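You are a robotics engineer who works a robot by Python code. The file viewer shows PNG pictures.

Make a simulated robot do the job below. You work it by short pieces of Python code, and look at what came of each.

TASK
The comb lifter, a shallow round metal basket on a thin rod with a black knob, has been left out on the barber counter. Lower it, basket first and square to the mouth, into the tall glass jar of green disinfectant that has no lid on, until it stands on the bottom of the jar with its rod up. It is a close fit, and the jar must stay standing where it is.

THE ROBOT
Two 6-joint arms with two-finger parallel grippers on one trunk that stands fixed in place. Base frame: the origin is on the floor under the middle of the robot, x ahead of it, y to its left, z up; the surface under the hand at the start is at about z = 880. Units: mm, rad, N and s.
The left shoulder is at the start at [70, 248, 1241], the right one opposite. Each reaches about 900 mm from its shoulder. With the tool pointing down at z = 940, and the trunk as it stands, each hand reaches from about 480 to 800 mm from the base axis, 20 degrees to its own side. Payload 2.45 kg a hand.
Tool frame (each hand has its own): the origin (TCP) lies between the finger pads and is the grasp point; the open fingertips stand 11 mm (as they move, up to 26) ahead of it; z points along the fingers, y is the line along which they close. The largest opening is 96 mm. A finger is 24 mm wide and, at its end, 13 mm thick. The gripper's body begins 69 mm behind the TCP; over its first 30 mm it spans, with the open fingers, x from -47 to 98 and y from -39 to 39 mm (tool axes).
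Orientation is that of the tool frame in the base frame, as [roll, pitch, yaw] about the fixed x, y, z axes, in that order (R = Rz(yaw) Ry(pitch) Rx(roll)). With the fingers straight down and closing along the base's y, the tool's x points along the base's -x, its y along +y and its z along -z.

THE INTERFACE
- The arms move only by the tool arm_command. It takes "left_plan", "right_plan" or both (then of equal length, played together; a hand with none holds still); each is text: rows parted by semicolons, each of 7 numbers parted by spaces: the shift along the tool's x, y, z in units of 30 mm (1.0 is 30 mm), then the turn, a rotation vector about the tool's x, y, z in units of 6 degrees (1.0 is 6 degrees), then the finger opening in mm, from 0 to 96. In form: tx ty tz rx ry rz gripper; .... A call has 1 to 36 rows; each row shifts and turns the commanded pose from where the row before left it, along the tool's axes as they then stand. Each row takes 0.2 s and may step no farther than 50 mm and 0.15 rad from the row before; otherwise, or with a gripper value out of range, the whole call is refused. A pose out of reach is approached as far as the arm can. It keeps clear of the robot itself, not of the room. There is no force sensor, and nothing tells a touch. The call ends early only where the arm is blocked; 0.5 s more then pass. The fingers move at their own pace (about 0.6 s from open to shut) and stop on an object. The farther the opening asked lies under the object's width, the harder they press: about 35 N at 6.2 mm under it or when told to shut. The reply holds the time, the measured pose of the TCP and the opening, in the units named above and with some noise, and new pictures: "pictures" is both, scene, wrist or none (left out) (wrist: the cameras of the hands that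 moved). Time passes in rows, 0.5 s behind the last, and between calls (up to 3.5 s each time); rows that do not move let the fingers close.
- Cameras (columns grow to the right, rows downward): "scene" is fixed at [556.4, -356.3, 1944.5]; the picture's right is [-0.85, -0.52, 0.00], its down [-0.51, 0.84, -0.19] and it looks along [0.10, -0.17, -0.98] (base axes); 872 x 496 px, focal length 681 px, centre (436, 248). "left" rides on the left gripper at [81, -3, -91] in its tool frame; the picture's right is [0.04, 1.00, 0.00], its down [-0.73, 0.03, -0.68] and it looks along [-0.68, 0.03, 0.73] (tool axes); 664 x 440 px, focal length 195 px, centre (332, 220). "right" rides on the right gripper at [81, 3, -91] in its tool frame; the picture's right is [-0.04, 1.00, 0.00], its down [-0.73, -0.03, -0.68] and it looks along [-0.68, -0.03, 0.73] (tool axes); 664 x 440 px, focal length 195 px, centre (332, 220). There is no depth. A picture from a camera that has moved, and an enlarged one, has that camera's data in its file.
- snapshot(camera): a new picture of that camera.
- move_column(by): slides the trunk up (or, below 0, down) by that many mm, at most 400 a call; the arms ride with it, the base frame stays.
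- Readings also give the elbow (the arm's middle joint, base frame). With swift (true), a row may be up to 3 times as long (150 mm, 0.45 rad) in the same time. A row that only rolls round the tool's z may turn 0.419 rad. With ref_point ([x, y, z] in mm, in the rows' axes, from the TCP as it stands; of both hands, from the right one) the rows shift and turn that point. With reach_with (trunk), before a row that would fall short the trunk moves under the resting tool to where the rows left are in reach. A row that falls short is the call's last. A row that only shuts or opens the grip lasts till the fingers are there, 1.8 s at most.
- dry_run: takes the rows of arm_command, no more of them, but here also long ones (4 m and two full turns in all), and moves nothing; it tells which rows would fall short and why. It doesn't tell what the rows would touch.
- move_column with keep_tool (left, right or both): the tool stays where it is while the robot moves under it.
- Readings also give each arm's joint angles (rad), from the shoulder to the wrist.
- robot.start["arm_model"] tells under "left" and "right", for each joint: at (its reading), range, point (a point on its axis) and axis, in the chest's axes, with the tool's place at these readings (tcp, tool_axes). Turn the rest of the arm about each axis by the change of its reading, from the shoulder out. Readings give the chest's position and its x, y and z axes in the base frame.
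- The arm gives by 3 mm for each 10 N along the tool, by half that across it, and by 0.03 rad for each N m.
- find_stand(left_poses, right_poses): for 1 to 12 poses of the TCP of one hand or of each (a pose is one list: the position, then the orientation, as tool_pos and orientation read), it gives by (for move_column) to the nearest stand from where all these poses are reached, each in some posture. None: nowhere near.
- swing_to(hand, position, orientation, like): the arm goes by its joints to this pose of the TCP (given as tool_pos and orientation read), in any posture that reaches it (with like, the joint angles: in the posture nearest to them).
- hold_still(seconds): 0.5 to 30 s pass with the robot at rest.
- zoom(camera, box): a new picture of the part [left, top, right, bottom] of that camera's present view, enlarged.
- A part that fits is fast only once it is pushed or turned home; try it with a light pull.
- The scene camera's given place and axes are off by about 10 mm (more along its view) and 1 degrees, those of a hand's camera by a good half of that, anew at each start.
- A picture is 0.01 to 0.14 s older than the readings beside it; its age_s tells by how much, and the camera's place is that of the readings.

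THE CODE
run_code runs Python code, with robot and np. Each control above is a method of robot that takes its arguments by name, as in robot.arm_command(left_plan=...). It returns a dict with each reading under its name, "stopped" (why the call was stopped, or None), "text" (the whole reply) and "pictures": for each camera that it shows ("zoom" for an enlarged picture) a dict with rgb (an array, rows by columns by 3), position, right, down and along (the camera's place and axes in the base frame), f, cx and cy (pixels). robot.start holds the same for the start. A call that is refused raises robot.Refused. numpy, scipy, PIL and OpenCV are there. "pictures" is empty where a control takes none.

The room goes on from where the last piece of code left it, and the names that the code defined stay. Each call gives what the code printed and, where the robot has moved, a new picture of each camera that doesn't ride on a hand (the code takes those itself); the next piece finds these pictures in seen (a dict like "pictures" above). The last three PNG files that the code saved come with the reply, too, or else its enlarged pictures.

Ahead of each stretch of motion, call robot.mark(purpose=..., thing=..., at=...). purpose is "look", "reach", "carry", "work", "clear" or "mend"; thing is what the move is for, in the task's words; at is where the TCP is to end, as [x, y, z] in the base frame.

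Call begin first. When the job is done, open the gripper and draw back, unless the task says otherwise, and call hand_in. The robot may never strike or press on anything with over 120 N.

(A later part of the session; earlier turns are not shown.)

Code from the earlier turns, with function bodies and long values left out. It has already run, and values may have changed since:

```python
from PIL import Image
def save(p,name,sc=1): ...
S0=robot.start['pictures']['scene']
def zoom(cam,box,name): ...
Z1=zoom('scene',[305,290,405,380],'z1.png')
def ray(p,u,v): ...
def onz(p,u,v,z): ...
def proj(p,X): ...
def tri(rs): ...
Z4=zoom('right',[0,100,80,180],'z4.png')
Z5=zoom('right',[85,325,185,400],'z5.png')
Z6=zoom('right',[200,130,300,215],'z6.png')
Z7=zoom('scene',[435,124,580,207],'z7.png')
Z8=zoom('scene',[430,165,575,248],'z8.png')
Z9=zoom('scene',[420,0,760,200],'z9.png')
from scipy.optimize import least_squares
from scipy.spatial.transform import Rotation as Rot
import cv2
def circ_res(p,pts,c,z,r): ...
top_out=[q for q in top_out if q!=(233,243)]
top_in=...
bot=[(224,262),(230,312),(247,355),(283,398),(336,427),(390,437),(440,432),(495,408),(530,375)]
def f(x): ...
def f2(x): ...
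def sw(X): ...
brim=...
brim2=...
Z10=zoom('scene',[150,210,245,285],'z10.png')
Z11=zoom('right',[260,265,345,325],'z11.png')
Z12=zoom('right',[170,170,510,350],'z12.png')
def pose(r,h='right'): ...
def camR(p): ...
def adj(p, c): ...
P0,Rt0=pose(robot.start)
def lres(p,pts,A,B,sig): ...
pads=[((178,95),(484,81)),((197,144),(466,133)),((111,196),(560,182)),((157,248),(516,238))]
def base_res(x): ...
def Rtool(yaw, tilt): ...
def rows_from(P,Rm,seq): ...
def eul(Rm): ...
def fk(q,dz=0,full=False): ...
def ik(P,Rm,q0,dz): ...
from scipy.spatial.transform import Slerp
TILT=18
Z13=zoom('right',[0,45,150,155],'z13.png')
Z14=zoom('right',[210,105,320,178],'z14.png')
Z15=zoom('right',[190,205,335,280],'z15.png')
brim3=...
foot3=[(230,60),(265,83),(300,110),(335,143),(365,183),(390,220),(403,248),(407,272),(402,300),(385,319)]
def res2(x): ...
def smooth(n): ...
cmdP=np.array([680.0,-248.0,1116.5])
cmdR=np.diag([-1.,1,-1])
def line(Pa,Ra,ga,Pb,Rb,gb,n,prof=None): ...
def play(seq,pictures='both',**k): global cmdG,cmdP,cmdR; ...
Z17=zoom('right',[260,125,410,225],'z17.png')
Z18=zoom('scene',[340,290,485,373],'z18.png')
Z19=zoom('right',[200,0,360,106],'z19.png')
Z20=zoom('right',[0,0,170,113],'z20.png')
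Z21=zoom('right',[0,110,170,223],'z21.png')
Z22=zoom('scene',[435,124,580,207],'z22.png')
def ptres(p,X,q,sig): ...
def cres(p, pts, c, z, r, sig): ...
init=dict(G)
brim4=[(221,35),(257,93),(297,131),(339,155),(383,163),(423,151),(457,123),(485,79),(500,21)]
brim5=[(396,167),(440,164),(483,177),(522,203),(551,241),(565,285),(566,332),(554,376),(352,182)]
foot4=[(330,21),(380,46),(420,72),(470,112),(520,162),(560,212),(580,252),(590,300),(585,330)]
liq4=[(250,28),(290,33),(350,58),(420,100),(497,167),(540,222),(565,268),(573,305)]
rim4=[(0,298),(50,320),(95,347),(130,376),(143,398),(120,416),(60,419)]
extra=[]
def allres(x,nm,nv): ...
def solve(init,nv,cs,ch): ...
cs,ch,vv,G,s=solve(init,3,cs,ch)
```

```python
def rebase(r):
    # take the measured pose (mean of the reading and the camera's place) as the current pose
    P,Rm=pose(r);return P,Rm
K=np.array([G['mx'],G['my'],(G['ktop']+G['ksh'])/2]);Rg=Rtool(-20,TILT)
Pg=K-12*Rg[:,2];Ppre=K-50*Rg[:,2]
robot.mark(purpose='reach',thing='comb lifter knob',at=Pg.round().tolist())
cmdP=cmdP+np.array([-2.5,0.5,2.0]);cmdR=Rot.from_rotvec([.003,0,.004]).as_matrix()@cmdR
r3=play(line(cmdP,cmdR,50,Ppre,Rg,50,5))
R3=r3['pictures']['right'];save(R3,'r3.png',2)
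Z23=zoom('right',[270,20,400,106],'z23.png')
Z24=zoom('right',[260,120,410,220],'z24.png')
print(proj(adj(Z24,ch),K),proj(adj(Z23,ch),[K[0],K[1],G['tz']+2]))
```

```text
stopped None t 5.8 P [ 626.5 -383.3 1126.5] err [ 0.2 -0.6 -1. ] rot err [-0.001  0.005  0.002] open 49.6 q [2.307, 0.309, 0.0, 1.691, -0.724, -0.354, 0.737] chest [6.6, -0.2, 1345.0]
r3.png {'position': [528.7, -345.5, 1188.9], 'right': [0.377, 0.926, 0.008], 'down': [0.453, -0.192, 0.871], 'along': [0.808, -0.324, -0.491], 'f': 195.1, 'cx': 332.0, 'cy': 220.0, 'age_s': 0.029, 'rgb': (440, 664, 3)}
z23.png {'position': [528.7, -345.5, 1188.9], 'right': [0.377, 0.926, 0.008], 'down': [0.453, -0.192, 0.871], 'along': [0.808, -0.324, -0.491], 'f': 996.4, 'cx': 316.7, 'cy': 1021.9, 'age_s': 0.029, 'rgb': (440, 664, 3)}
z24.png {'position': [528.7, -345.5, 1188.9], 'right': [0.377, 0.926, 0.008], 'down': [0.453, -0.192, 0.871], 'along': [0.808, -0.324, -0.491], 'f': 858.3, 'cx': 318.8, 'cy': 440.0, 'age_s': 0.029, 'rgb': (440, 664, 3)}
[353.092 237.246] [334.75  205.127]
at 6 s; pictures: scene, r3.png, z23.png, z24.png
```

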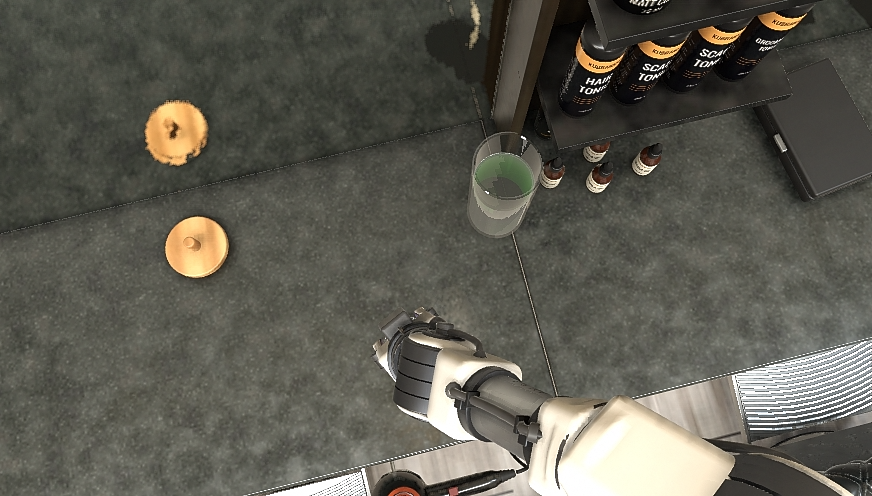

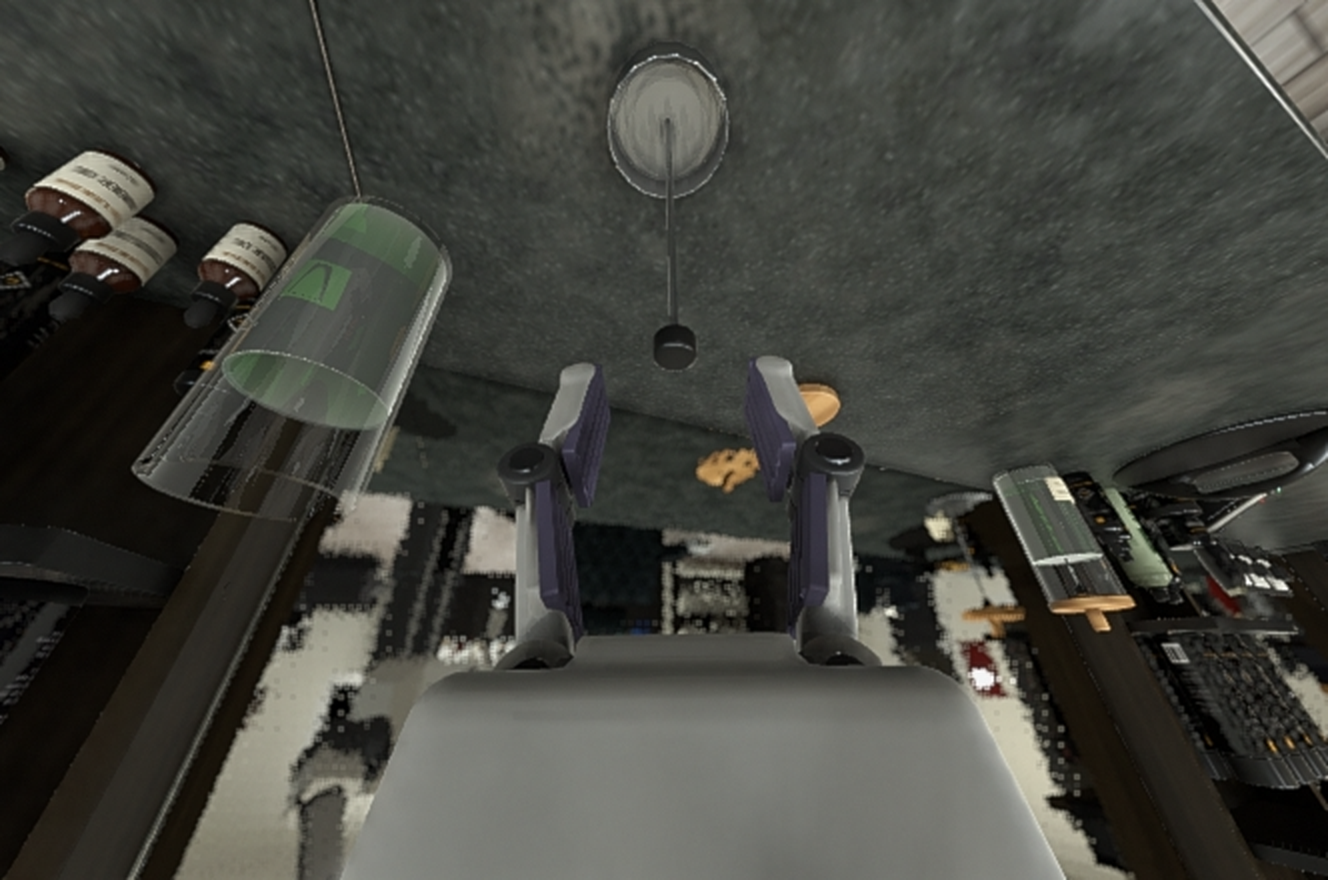

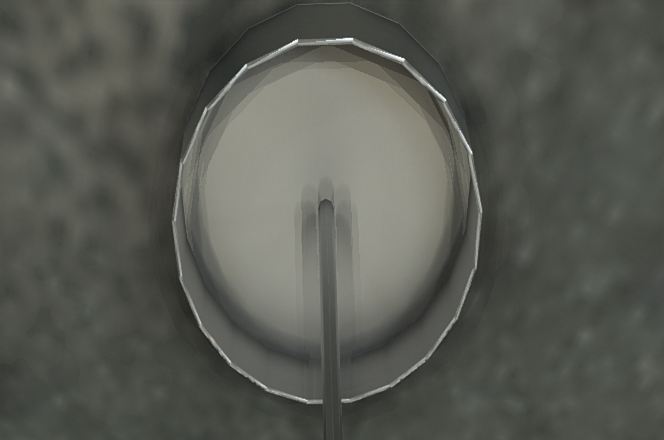

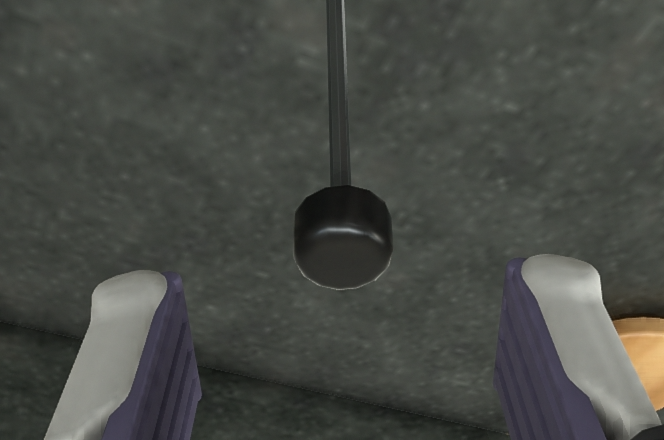

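```python
Z25=zoom('right',[130,85,250,165],'z25.png')
Z26=zoom('right',[55,185,200,281],'z26.png')
Z27=zoom('right',[0,230,150,330],'z27.png')
```

```text
z25.png {'position': [528.7, -345.5, 1188.9], 'right': [0.377, 0.926, 0.008], 'down': [0.453, -0.192, 0.871], 'along': [0.808, -0.324, -0.491], 'f': 1072.9, 'cx': 1113.0, 'cy': 742.5, 'age_s': 0.029, 'rgb': (440, 664, 3)}
z26.png {'position': [528.7, -345.5, 1188.9], 'right': [0.377, 0.926, 0.008], 'down': [0.453, -0.192, 0.871], 'along': [0.808, -0.324, -0.491], 'f': 893.3, 'cx': 1268.5, 'cy': 160.5, 'age_s': 0.029, 'rgb': (440, 664, 3)}
z27.png {'position': [528.7, -345.5, 1188.9], 'right': [0.377, 0.926, 0.008], 'down': [0.453, -0.192, 0.871], 'along': [0.808, -0.324, -0.491], 'f': 858.3, 'cx': 1460.8, 'cy': -44.0, 'age_s': 0.029, 'rgb': (440, 664, 3)}
at 6 s; pictures: z25.png, z26.png, z27.png
```

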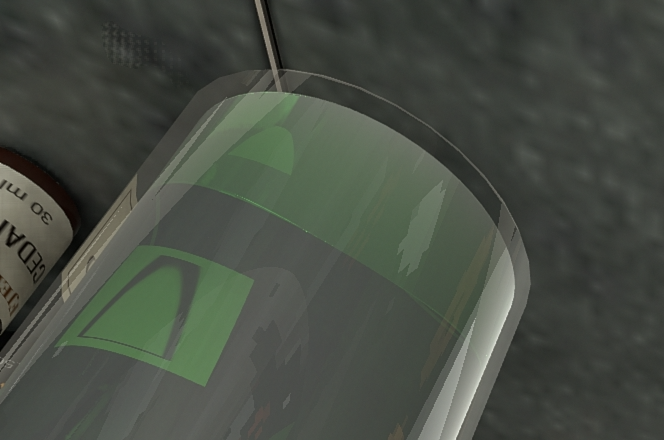

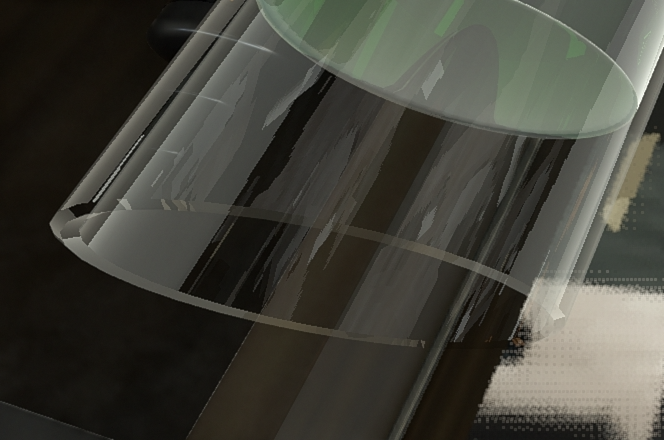

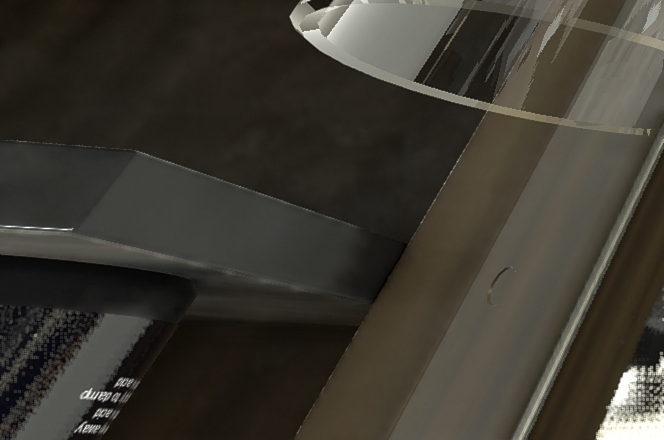

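```python
brim6=[(298,40),(352,39),(404,59),(446,98),(471,152),(481,211),(475,267),(457,318),(428,359),(391,386),(347,401),(308,403),(267,390),(231,365),(201,327),(180,277),(173,222),(181,163),(206,109),(247,66)]
foot6=[(225,77),(255,70),(290,71),(325,77),(360,89),(400,108),(440,135),(480,172),(510,211),(527,250),(530,285)]
liq6=[(232,97),(262,92),(300,94),(350,108),(400,133),(443,165),(480,202),(505,240),(514,280)]
rim6=[(50,225),(70,252),(110,278),(170,301),(250,321),(330,337),(410,346),(180,199),(250,209),(330,224),(420,248),(490,273),(540,297),(565,320)]
def e3(S,H,g):
    m=[g['mx'],g['my']];j=[g['jx'],g['jy']]
    r=cres(H(Z23,3),brim6,m,g['rimz'],g['br'],3)+ptres(H(Z23,3),[*m,g['tz']+2],[326,205],3)
    r+=cres(H(Z23,3),[(250,28),(297,5),(352,4),(401,25)],m,g['tz'],g['br'],3)
    r+=lres(H(Z24,3),[(335,0),(341,185)],[*m,900],[*m,1080],2)
    r+=cres(H(Z24,3),[(310,279),(332,289),(355,289),(377,279)],m,g['ktop']-1,g['kr']-.7,3)
    r+=cres(H(Z24,3),[(296,208),(308,194),(330,186),(352,186),(374,192),(388,206)],m,g['ksh'],g['kr'],3)
    r+=cres(H(Z25,3),foot6,j,g['tz'],g['jo'],4)+cres(H(Z25,3),liq6,j,g['fl'],g['ji']-.5,4)+cres(H(Z26,3),rim6,j,g['jz'],g['jo'],3)
    return r
extra[:]=[e3]
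cs,ch,vv,G,s=solve(G,4,cs,ch);print(np.round(s.fun[242:],1))
S=lambda p:adj(p,cs);H=lambda p,k=None:adj(adj(p,ch),vv[k]) if k is not None else adj(p,ch)
J=np.array([G['jx'],G['jy'],G['jz']])
c1,e=tri([ray(S(Z9),359,370),ray(H(Z27,3),75,230)]);print('shelf corner',c1,e)
a=onz(S(S0),792,92,c1[2])-c1;a/=np.linalg.norm(a);wd=a;wn=np.array([wd[1],-wd[0],0]);print(wd,wn)
def sj(X): X=np.asarray(X);return np.stack([(X-J)@wd,(X-J)@wn,X[...,2]],-1)
print('corner rel jar',sj(c1),'back',sj(onz(S(Z9),305,195,c1[2])))
for z in (1340,1360,1380,1400,1420,1440): print(z,sj(onz(S(Z9),483,104,z)))
P3,Rt3=pose(r3);hc=H(R3,3);Pn=np.array(R3['position'])-Rt3@[81,3,-91.];print(P3,Pn)
K=np.array([G['mx'],G['my'],(G['ktop']+G['ksh'])/2]);print('K',K,'knob in tool',Rt3.T@(K-P3),Rt3.T@(K-Pn))
```

```text
cs [ 1.158 -1.96  -3.265  0.008 -0.014  0.004] ch [-3.671  3.141  2.462  0.016 -0.004  0.004]
[[-0.593  0.497  0.258 -0.001 -0.001 -0.001]
 [ 0.408 -0.038 -0.244 -0.     0.     0.   ]
 [-0.618 -0.098 -0.495 -0.    -0.    -0.   ]
 [ 0.753 -0.3    0.155  0.001  0.001  0.001]]
{'tz': (875.7, 2.0), 'lx': (718.9, 1.3), 'ly': (-354.9, 0.6), 'rimz': (897.0, 1.9), 'br': (38.3, 0.2), 'ktop': (1085.9, 1.3), 'kr': (8.9, 0.1), 'dx': (1013.3, 2.8), 'dy': (-341.1, 1.4), 'dz': (890.8, 2.4), 'pin': (919.0, 2.2), 'jx': (635.0, 1.6), 'jy': (-642.1, 2.0), 'jz': (1102.3, 1.3), 'jo': (46.3, 0.3), 'ji': (42.8, 0.3), 'ksh': (1075.2, 1.3), 'mx': (640.3, 1.1), 'my': (-388.5, 0.7), 'fl': (880.9, 2.1)}
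rms 0.4991618649618965 max 2.0392300358115842 9 320
[-0.2 -0.3 -1.   1.7 -0.9 -0.   0.3  0.6  0.1 -0.4  0.2  0.2  0.4 -0.  -0.3  0.1  0.4 -0.1  0.1  0.2  0.3  0.3  0.3  0.3  0.5  0.8 -0.1  1.4  0.1 -0.1  0.
 -0.1 -0.3 -0.5  0.6  0.4  0.4  0.6 -0.5 -0.5  0.1  0.6  0.3  0.3  0.4  0.4  0.5  0.3  0.2  0.   0.   0.1 -0.   0.   0.1 -0.5 -0.2 -0.3 -0.3 -0.2 -0.1 -0.3
 -0.5 -0.2  0.1  0.2 -1.1 -1.2 -0.6 -0.6 -0.1 -1.3 -0.4 -0.1  0.5  0.7  0.3 -0.8]
shelf corner [ 588.206 -678.245 1146.531] [np.float64(0.7061241236649699), np.float64(0.7061241236648523)]
[-0.702 -0.712  0.   ] [-0.712  0.702  0.   ]
corner rel jar [  58.592    7.964 1146.531] back [  58.657  -88.649 1146.531]
1340 [  86.587  -25.062 1340.   ]
1360 [  78.909  -15.828 1360.   ]
1380 [  71.231   -6.593 1380.   ]
1400 [  63.553    2.642 1400.   ]
1420 [  55.875   11.876 1420.   ]
1440 [  48.197   21.111 1440.   ]
[ 626.5 -383.3 1126.5] [ 626.26  -384.176 1126.955]
K [ 640.281 -388.474 1080.54 ] knob in tool [ 0.002 -0.06  48.26 ] [ 0.21   0.847 48.669]
at 6 s; pictures: none, as the robot has not moved
```

```python
Z28=zoom('scene',[350,290,600,470],'z28.png')
im=np.ascontiguousarray(Z28['rgb'].copy());p=S(Z28)
for zz,col in ((-69,(255,0,0)),(-150,(0,255,0)),(-207,(0,128,255))):
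    box=np.array([[-47,-39,zz],[-47,39,zz],[98,39,zz],[98,-39,zz]],float) if zz==-69 else np.array([[-50,-55,zz],[-50,55,zz],[50,55,zz],[50,-55,zz]],float)
    U=proj(p,P3+box@Rt3.T);cv2.polylines(im,[U.round().astype(np.int32)],True,col,1)
Image.fromarray(im).resize((1744,992),Image.LANCZOS).save('z28o.png')
```

```text
z28.png {'position': [556.4, -356.3, 1944.5], 'right': [-0.854, -0.521, 0.0], 'down': [-0.511, 0.837, -0.194], 'along': [0.101, -0.166, -0.981], 'f': 1877.6, 'cx': 328.5, 'cy': -115.7, 'age_s': 0.042, 'rgb': (496, 872, 3)}
at 6 s; pictures: z28.png, z28o.png
```

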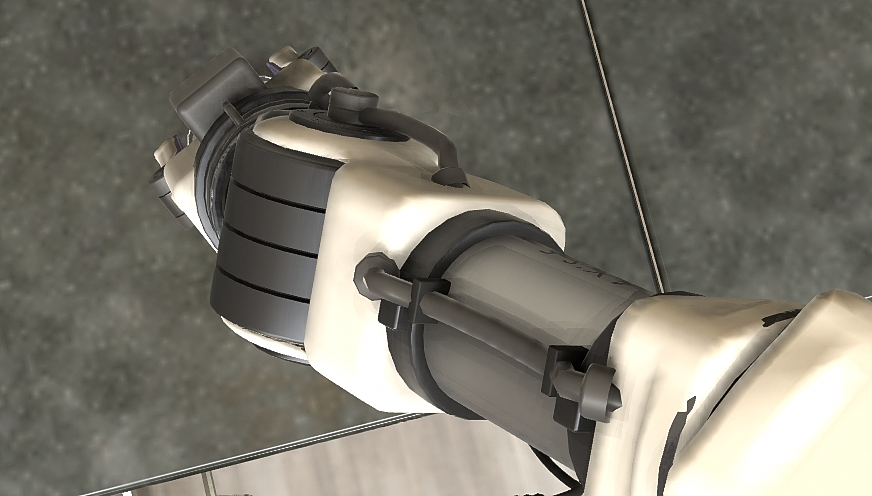

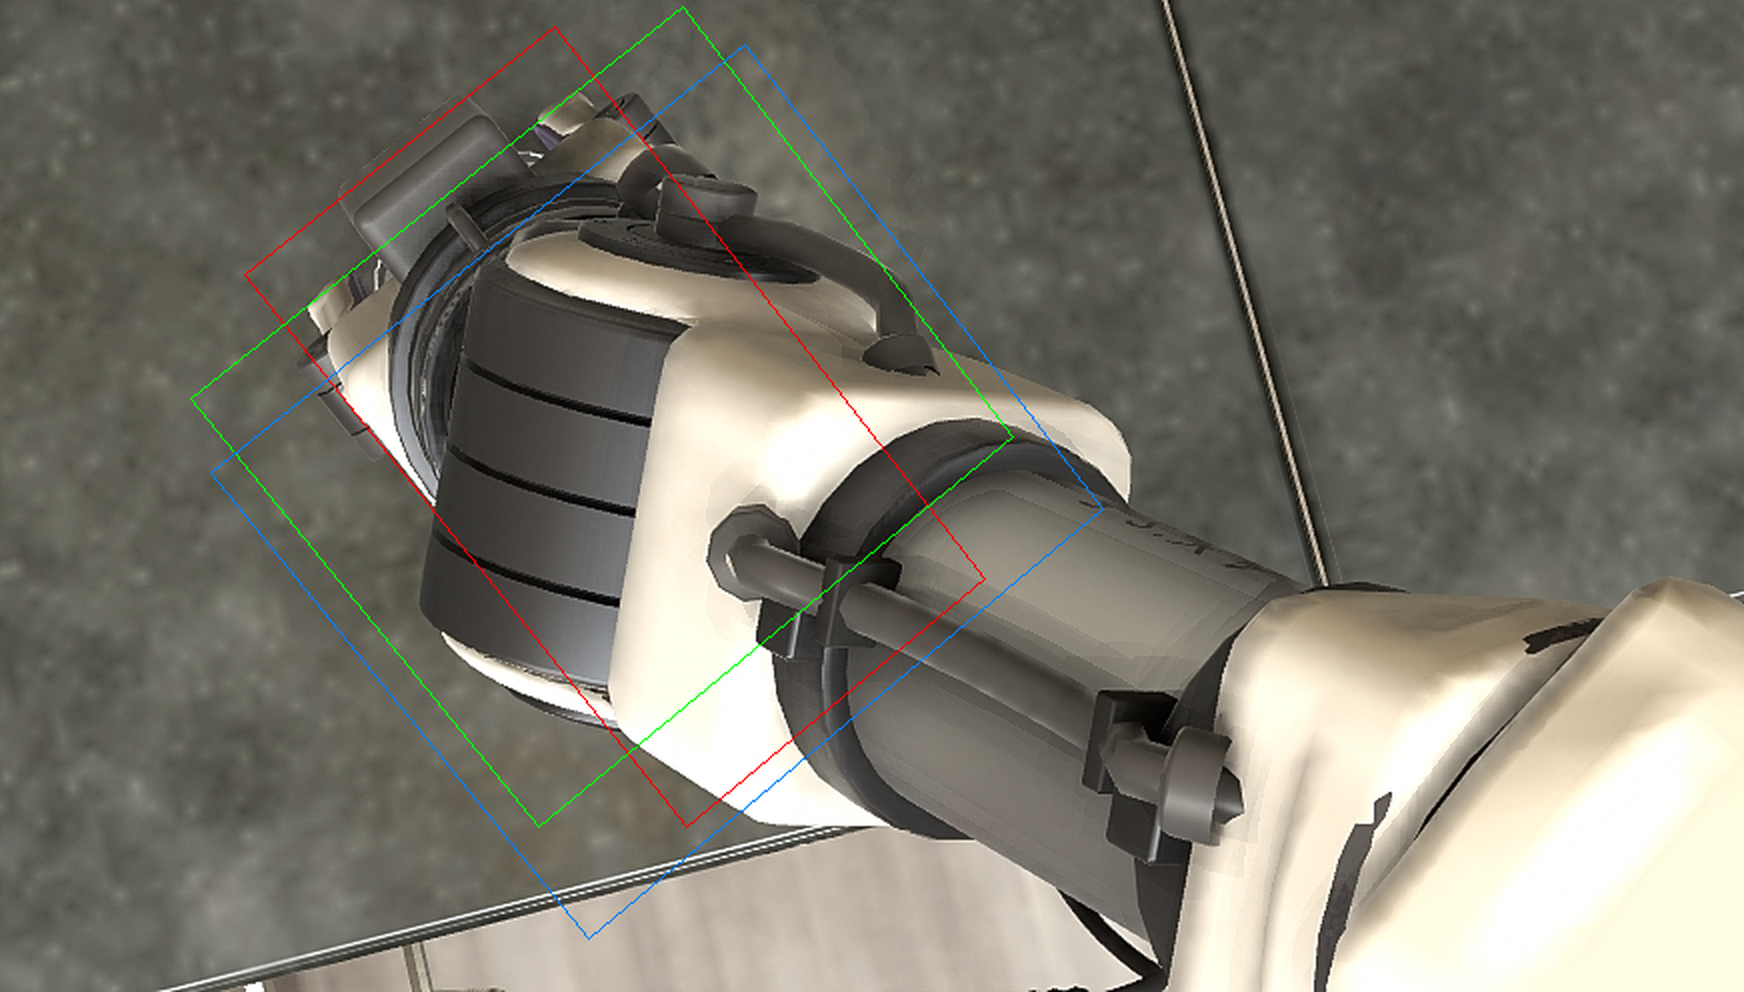

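```python
Pg=cmdP+cmdR@np.array([0.1,0.5,36.5])
robot.mark(purpose='reach',thing='comb lifter knob',at=Pg.round().tolist())
seq=line(cmdP,cmdR,50,Pg,cmdR,38,4)+[(Pg,cmdR,10)]
r4=play(seq)
R4=r4['pictures']['right'];save(R4,'r4.png',2)
Z29=zoom('right',[255,10,415,116],'z29.png')
Z30=zoom('right',[270,160,410,253],'z30.png')
```

```text
stopped None t 7.5 P [ 638.4 -386.4 1091.9] err [ 1.4 -0.4 -0.8] rot err [-0.004  0.004 -0.006] open 17.4 q [2.211, 0.3, 0.0, 1.63, -0.726, -0.314, 0.75] chest [6.7, -0.1, 1345.0]
r4.png {'position': [540.7, -347.5, 1153.0], 'right': [0.382, 0.924, 0.007], 'down': [0.451, -0.193, 0.871], 'along': [0.807, -0.33, -0.49], 'f': 195.1, 'cx': 332.0, 'cy': 220.0, 'age_s': 0.033, 'rgb': (440, 664, 3)}
z29.png {'position': [540.7, -347.5, 1153.0], 'right': [0.382, 0.924, 0.007], 'down': [0.451, -0.193, 0.871], 'along': [0.807, -0.33, -0.49], 'f': 809.6, 'cx': 319.6, 'cy': 871.6, 'age_s': 0.033, 'rgb': (440, 664, 3)}
z30.png {'position': [540.7, -347.5, 1153.0], 'right': [0.382, 0.924, 0.007], 'down': [0.451, -0.193, 0.871], 'along': [0.807, -0.33, -0.49], 'f': 922.9, 'cx': 294.2, 'cy': 283.9, 'age_s': 0.033, 'rgb': (440, 664, 3)}
at 8 s; pictures: scene, r4.png, z29.png, z30.png
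```

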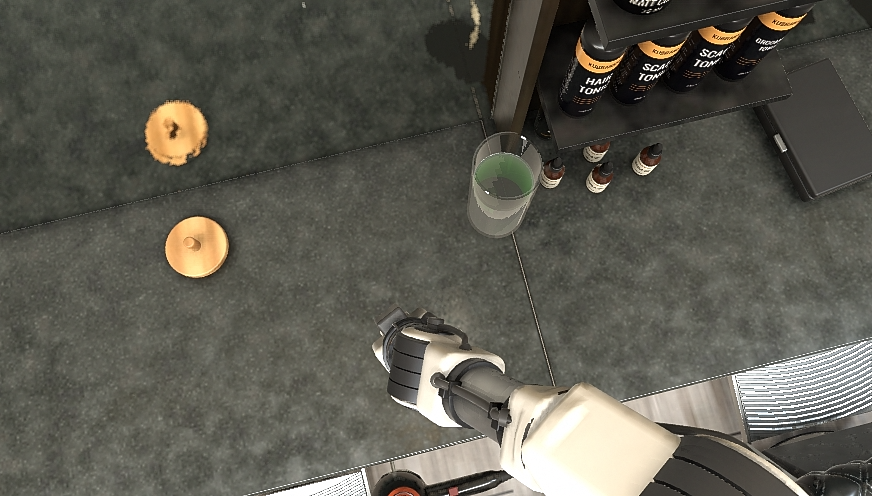

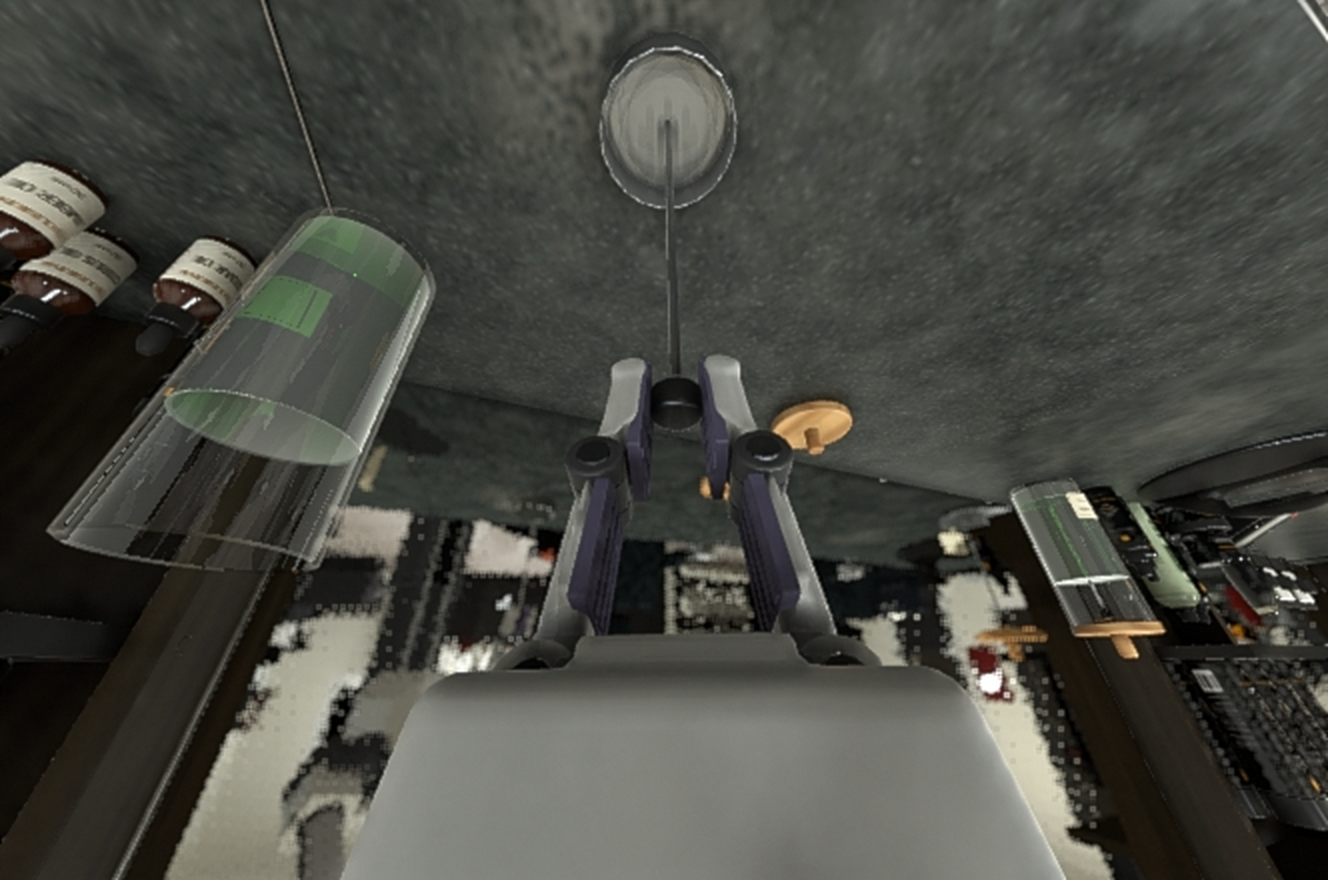

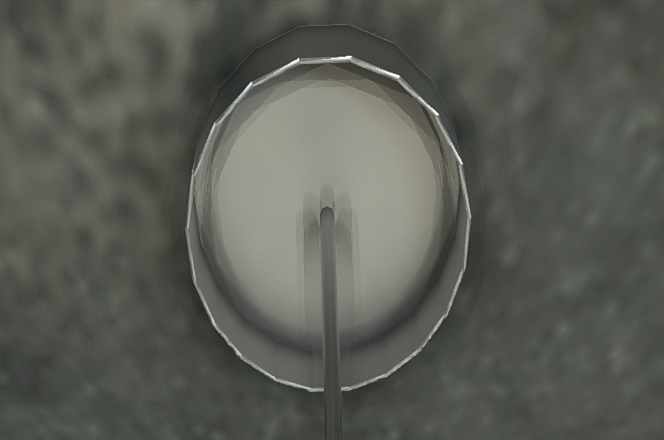

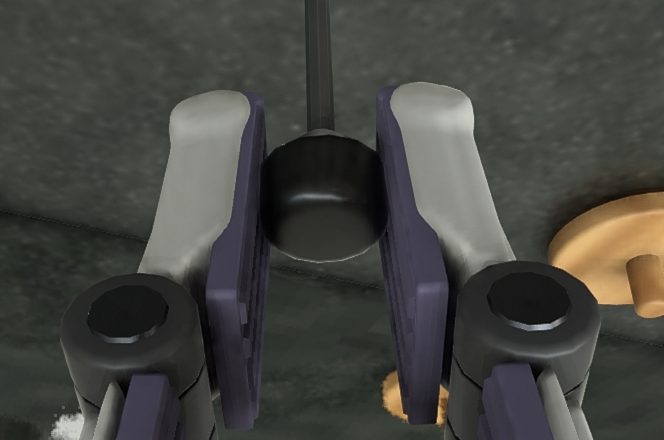

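```python
brim7=[(299,59),(350,56),(399,76),(438,114),(461,163),(470,217),(464,269),(447,315),(420,351),(386,376),(347,389),(314,390),(276,380),(241,357),(213,323),(193,280),(186,229),(192,175),(215,124),(251,83)]
P4,Rt4=pose(r4)
h=H(Z29)
s4=least_squares(lambda x:cres(h,brim7,x[:2],x[2],G['br'],1),[640,-388,897],diff_step=1e-4);print('rim centre',s4.x,np.abs(s4.fun).max())
print('on rimz',least_squares(lambda x:cres(h,brim7,x[:2],G['rimz'],G['br'],1),[640,-388],diff_step=1e-4).x,'knob',onz(H(Z30),323,198,1080.5))
# offset of the lifter's axis from the commanded TCP
off=np.array([G['mx'],G['my'],G['tz']])-cmdP;print('bottom from cmd TCP',off)
offT=cmdR.T@off
Rj=Rtool(-42,TILT)
Pabove=np.array([J[0],J[1],J[2]+18])-Rj@offT;print(Pabove)
def ss(t): t=np.clip(t,0,1);return t*t*(3-2*t)
n=17;t=np.arange(1,n+1)/n
sl=Slerp([0,1],Rot.from_matrix([cmdR,Rj]))
carry=[]
for u in t:
    a=ss((u-0.2)/0.8);b=ss(u/0.66)
    P=cmdP+(Pabove-cmdP)*np.array([a,a,b]);Rm=sl(a).as_matrix();carry.append((P,Rm,10))
    B=P+Rm@offT;print(np.round(P),'basket',np.round(B),'dist to jar',round(np.linalg.norm(B[:2]-J[:2])))
print(robot.dry_run(right_plan=rows_from(cmdP,cmdR,carry+[(Pabove-[0,0,120],Rj,10),(Pabove-[0,0,240],Rj,10)]))['text'])
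q=np.array(r4['right_joint angles'])
for dz in (0,-120,-240):
    q,e=ik(Pabove+[0,0,dz],Rj,q,104);JJ=fk(q,104,True)[2];print(q,e,sj(JJ[5]),sj(JJ[3]))
```

```text
rim centre [ 640.872 -388.747  896.807] 0.789633941253871
on rimz [ 640.811 -388.725] knob [ 639.733 -388.142 1080.5  ]
bottom from cmd TCP [   3.268   -2.448 -217.052]
[ 632.906 -638.627 1337.366]
[ 637. -386. 1098.] basket [ 640. -388.  881.] dist to jar 254
[ 637. -386. 1113.] basket [ 640. -388.  896.] dist to jar 254
[ 637. -386. 1136.] basket [ 640. -388.  919.] dist to jar 254
[ 637. -387. 1164.] basket [ 640. -390.  947.] dist to jar 252
[ 637. -396. 1195.] basket [ 640. -398.  978.] dist to jar 244
[ 637. -410. 1228.] basket [ 640. -413. 1011.] dist to jar 229
[ 636. -430. 1260.] basket [ 639. -432. 1043.] dist to jar 210
[ 636. -453. 1288.] basket [ 639. -456. 1071.] dist to jar 186
[ 635. -479. 1312.] basket [ 638. -482. 1095.] dist to jar 160
[ 635. -507. 1329.] basket [ 638. -510. 1112.] dist to jar 132
[ 635. -535. 1337.] basket [ 637. -538. 1120.] dist to jar 105
[ 634. -561. 1337.] basket [ 637. -565. 1120.] dist to jar 78
[ 634. -586. 1337.] basket [ 636. -589. 1120.] dist to jar 53
[ 633. -607. 1337.] basket [ 636. -611. 1120.] dist to jar 32
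[ 633. -624. 1337.] basket [ 635. -627. 1120.] dist to jar 15
[ 633. -635. 1337.] basket [ 635. -638. 1120.] dist to jar 4
[ 633. -639. 1337.] basket [ 635. -642. 1120.] dist to jar 0
every row is in reach
[ 2.397  0.616  0.     0.878 -0.561 -1.138  0.384] 4.2903044095104547e-13 [   1.9     67.776 1533.852] [ 110.039  360.766 1549.372]
[ 2.29   0.674  0.     1.063 -0.624 -0.866  0.479] 4.431386830493822e-12 [   1.901   67.776 1413.852] [ 114.995  341.115 1515.211]
[ 2.066  0.678  0.     1.075 -0.56  -0.642  0.479] 7.770943720138621e-13 [   1.901   67.776 1293.852] [  94.192  318.207 1456.777]
at 8 s; pictures: scene
```

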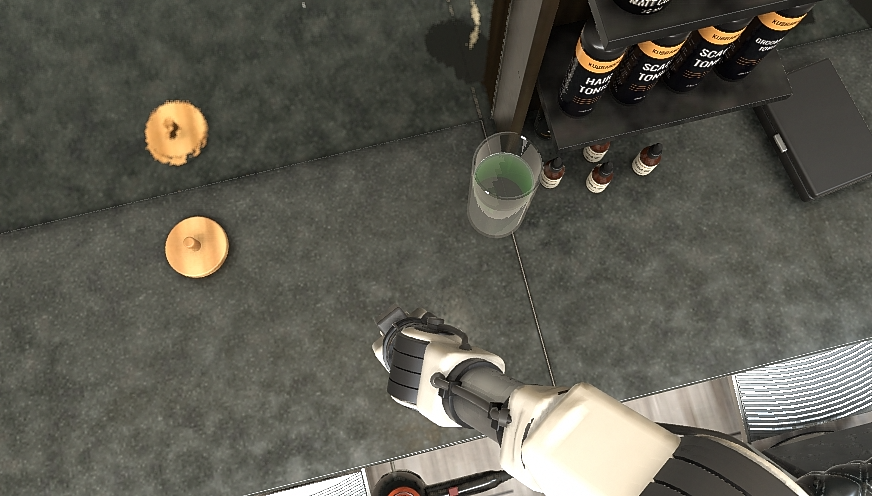

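```python
n=18;t=np.arange(1,n+1)/n
carry=[]
for u in t:
    a=ss((u-0.26)/0.74);b=ss(u/0.6)
    P=cmdP+(Pabove-cmdP)*np.array([a,a,b]);carry.append((P,sl(a).as_matrix(),10))
robot.mark(purpose='carry',thing='comb lifter',at=(Pabove-[0,0,239]).round().tolist())
r5=play(carry)
R5=r5['pictures']['right'];save(R5,'r5.png',2)
Z31=zoom('right',[255,10,415,116],'z31.png')
Z32=zoom('scene',[435,115,580,198],'z32.png')
```

```text
stopped None t 11.9 P [ 633.  -639.7 1337.7] err [ 0.1 -1.1  0.3] rot err [-0.002  0.002 -0.003] open 17.4 q [2.428, 0.625, 0.0, 0.915, -0.588, -1.131, 0.403] chest [5.5, -1.5, 1345.1]
r5.png {'position': [556.0, -565.9, 1399.4], 'right': [0.698, 0.716, 0.008], 'down': [0.345, -0.347, 0.872], 'along': [0.627, -0.606, -0.49], 'f': 195.1, 'cx': 332.0, 'cy': 220.0, 'age_s': 0.046, 'rgb': (440, 664, 3)}
z31.png {'position': [556.0, -565.9, 1399.4], 'right': [0.698, 0.716, 0.008], 'down': [0.345, -0.347, 0.872], 'along': [0.627, -0.606, -0.49], 'f': 809.6, 'cx': 319.6, 'cy': 871.6, 'age_s': 0.046, 'rgb': (440, 664, 3)}
z32.png {'position': [556.4, -356.3, 1944.5], 'right': [-0.854, -0.521, 0.0], 'down': [-0.511, 0.837, -0.194], 'along': [0.101, -0.166, -0.981], 'f': 4071.8, 'cx': 8.7, 'cy': 794.8, 'age_s': 0.027, 'rgb': (496, 872, 3)}
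at 12 s; pictures: scene, r5.png, z31.png, z32.png
```

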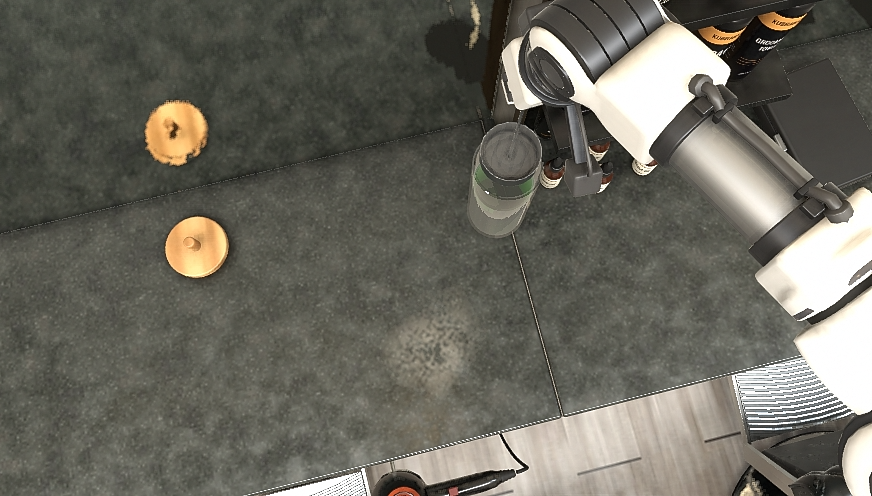

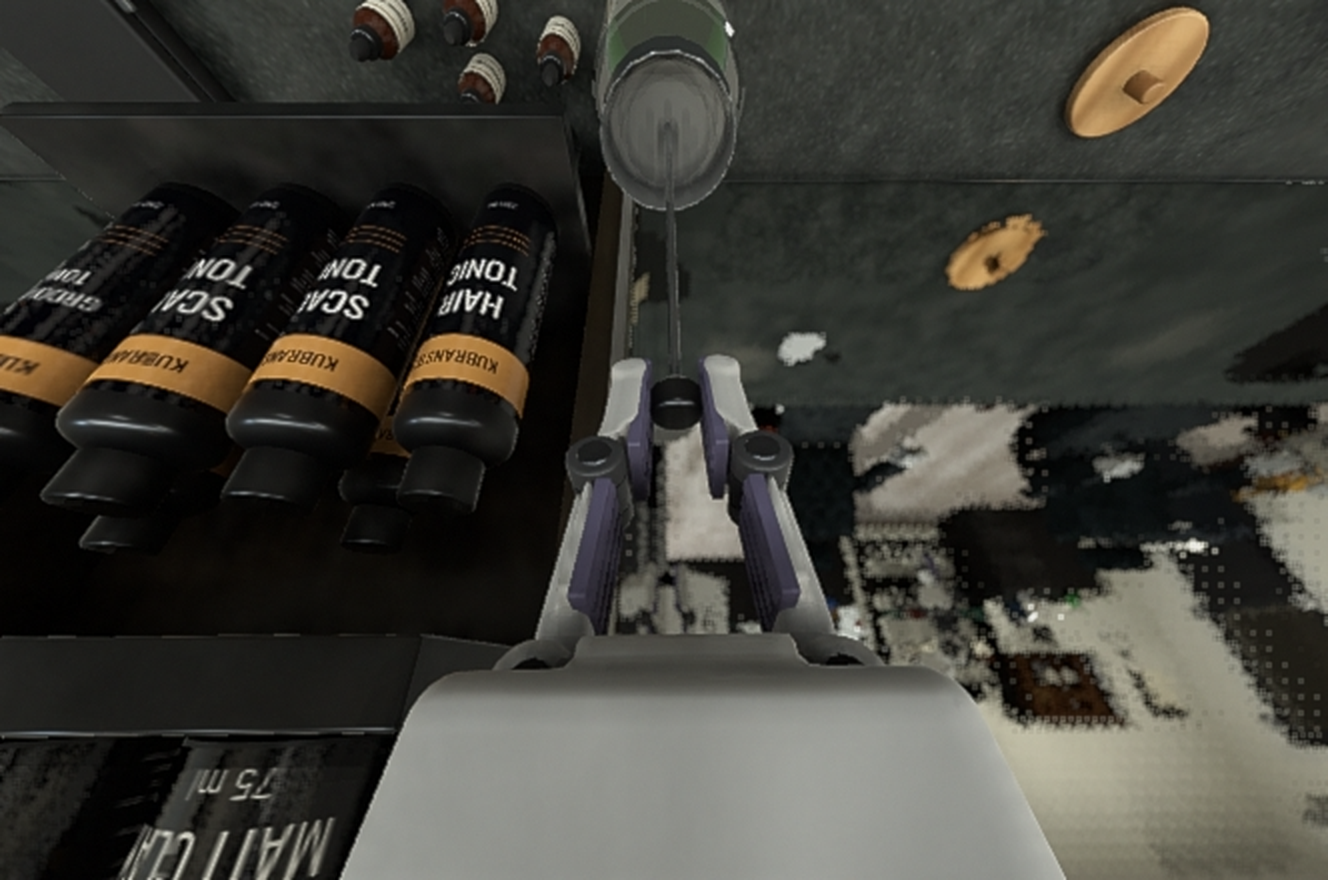

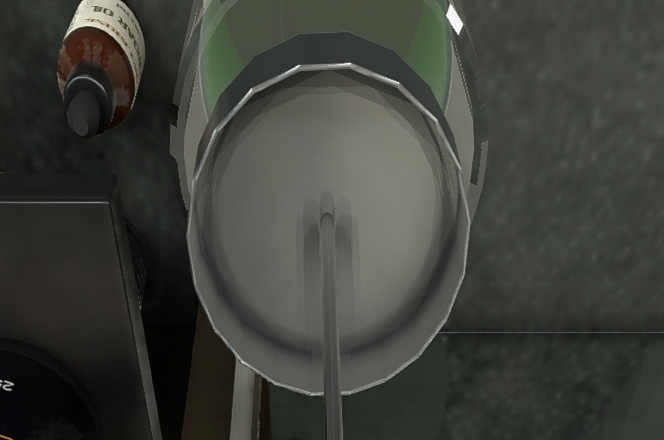

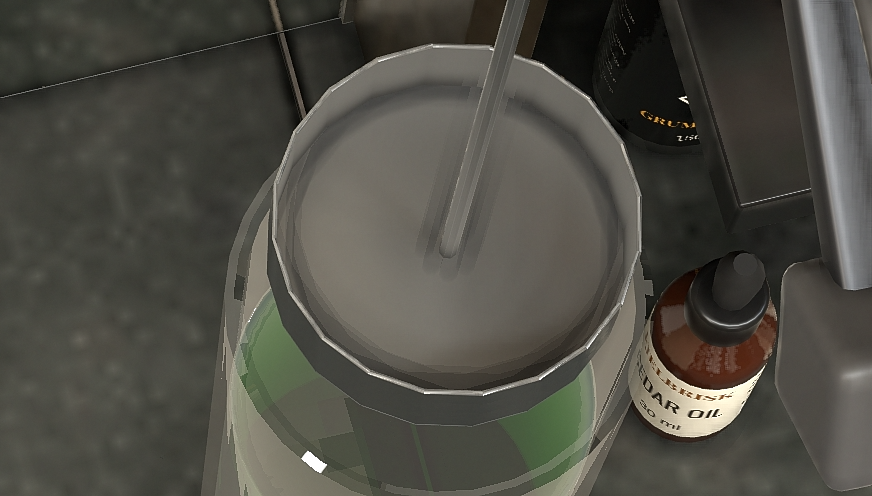

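```python
Z33=zoom('right',[275,0,395,80],'z33.png')
brim8=[(300,66),(350,64),(398,82),(438,121),(461,169),(470,223),(464,275),(447,320),(420,356),(386,381),(347,393),(314,395),(276,385),(241,363),(213,329),(193,286),(187,235),(193,182),(215,130),(251,89)]
brim9=[(432,45),(491,47),(545,64),(592,100),(625,147),(640,196),(641,253),(623,306),(588,350),(541,379),(484,394),(425,392),(368,374),(321,339),(288,291),(273,238),(275,184),(294,131),(330,89),(378,58)]
h=H(Z31);sc_=S(Z32)
def fitc(p,pts,r,z=None,x0=(635,-642,1141)):
    if z is None:
        s=least_squares(lambda x:cres(p,pts,x[:2],x[2],r,1),x0,diff_step=1e-4)
    else: s=least_squares(lambda x:cres(p,pts,x[:2],z,r,1),x0[:2],diff_step=1e-4)
    return np.round(s.x,1),round(np.abs(s.fun).max(),1)
zr=G['rimz']+cmdP[2]-Pg[2];print('expected rim z',zr)
print('hand',fitc(h,brim8,G['br']),fitc(h,brim8,G['br'],zr))
print('scene',fitc(sc_,brim9,G['br']),fitc(sc_,brim9,G['br'],zr))
print('rod foot',tri([ray(h,328,219),ray(sc_,449,251)]))
print(J)
im=np.ascontiguousarray(Z33['rgb'].copy());im=cv2.resize(im,None,fx=2,fy=2,interpolation=cv2.INTER_CUBIC)
th=np.linspace(0,2*np.pi,73)
for rr in (G['jo'],G['ji']):
    U=proj(H(Z33),np.stack([J[0]+rr*np.cos(th),J[1]+rr*np.sin(th),0*th+J[2]],1))
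    for u in U: cv2.circle(im,(int(round(2*u[0])),int(round(2*u[1]))),1,(255,0,0),-1)
Image.fromarray(im).save('z33o.png')
```

```text
z33.png {'position': [556.0, -565.9, 1399.4], 'right': [0.698, 0.716, 0.008], 'down': [0.345, -0.347, 0.872], 'along': [0.627, -0.606, -0.49], 'f': 1072.9, 'cx': 315.5, 'cy': 1210.0, 'age_s': 0.046, 'rgb': (440, 664, 3)}
expected rim z 1141.664169515919
hand (array([ 634.7, -642. , 1144.4]), np.float64(1.3)) (array([ 635.4, -642.6]), np.float64(2.6))
scene (array([ 636.2, -644.1, 1150. ]), np.float64(1.5)) (array([ 637.1, -647.1]), np.float64(3.4))
rod foot (array([ 635.457, -643.337, 1125.89 ]), [np.float64(2.263497968082141), np.float64(2.2634979680820715)])
[ 635.019 -642.121 1102.314]
at 12 s; pictures: z33.png, z33o.png
```

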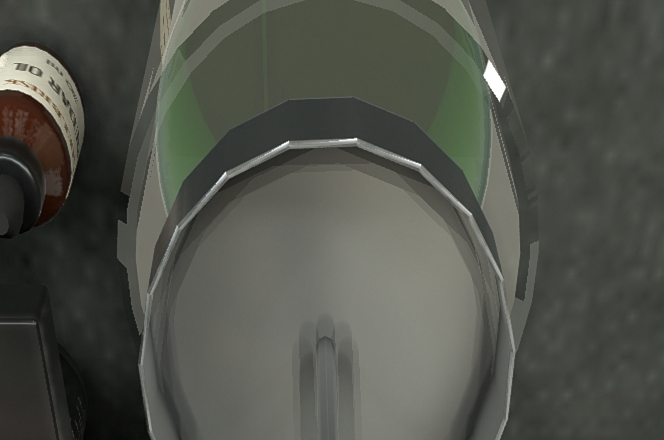

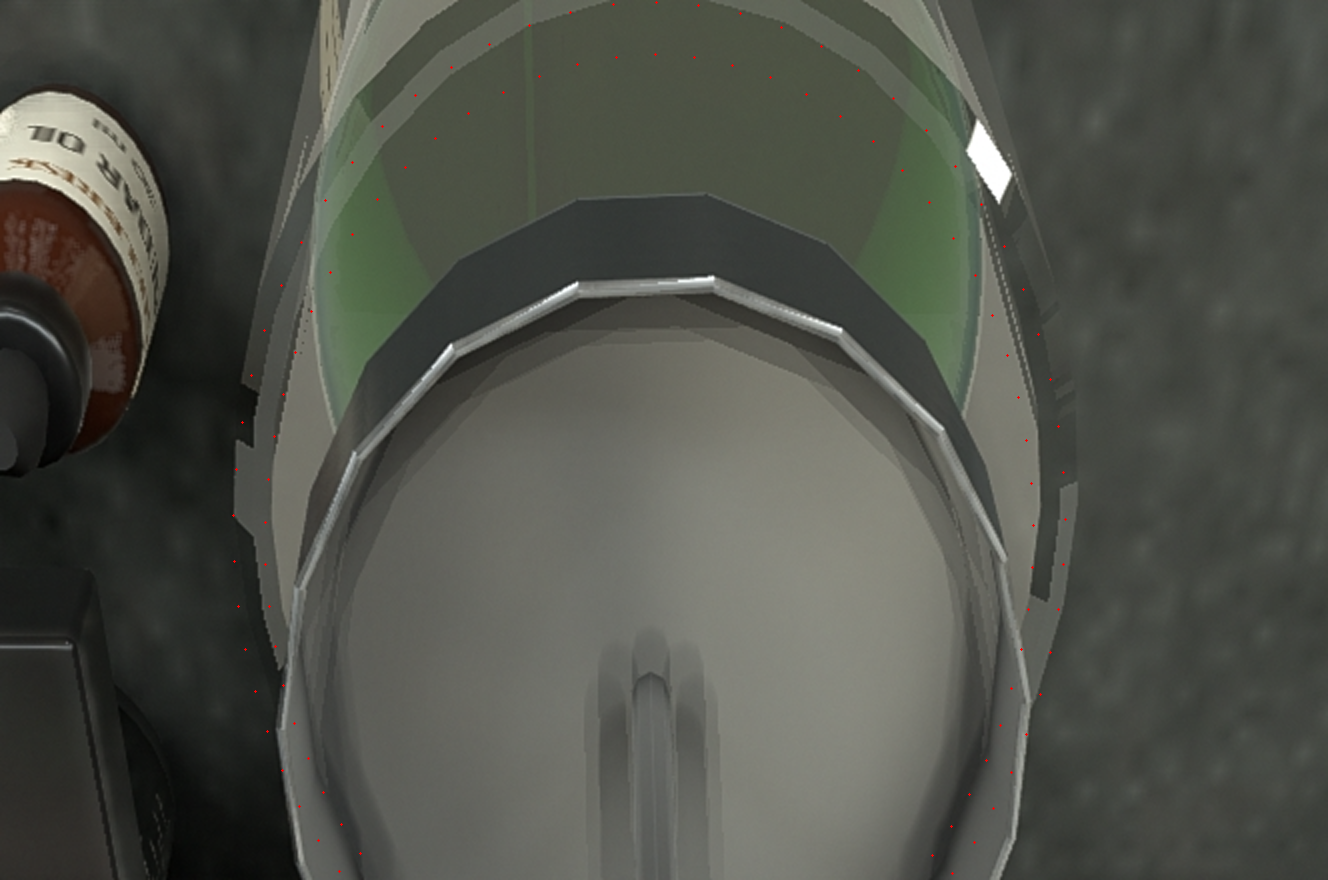

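```python
a=Z33['rgb'].astype(float);a=np.clip((a-30)*2.4,0,255).astype(np.uint8)
im=cv2.resize(a,None,fx=2,fy=2,interpolation=cv2.INTER_CUBIC)
Image.fromarray(im).save('z33e.png')
Z34=zoom('right',[180,290,300,370],'z34.png')
a=Z34['rgb'].astype(float);Image.fromarray(np.clip(a*3,0,255).astype(np.uint8)).save('z34e.png')
```

```text
z34.png {'position': [556.0, -565.9, 1399.4], 'right': [0.698, 0.716, 0.008], 'down': [0.345, -0.347, 0.872], 'along': [0.627, -0.606, -0.49], 'f': 1072.9, 'cx': 838.0, 'cy': -385.0, 'age_s': 0.046, 'rgb': (440, 664, 3)}
at 12 s; pictures: z33e.png, z34.png, z34e.png
```

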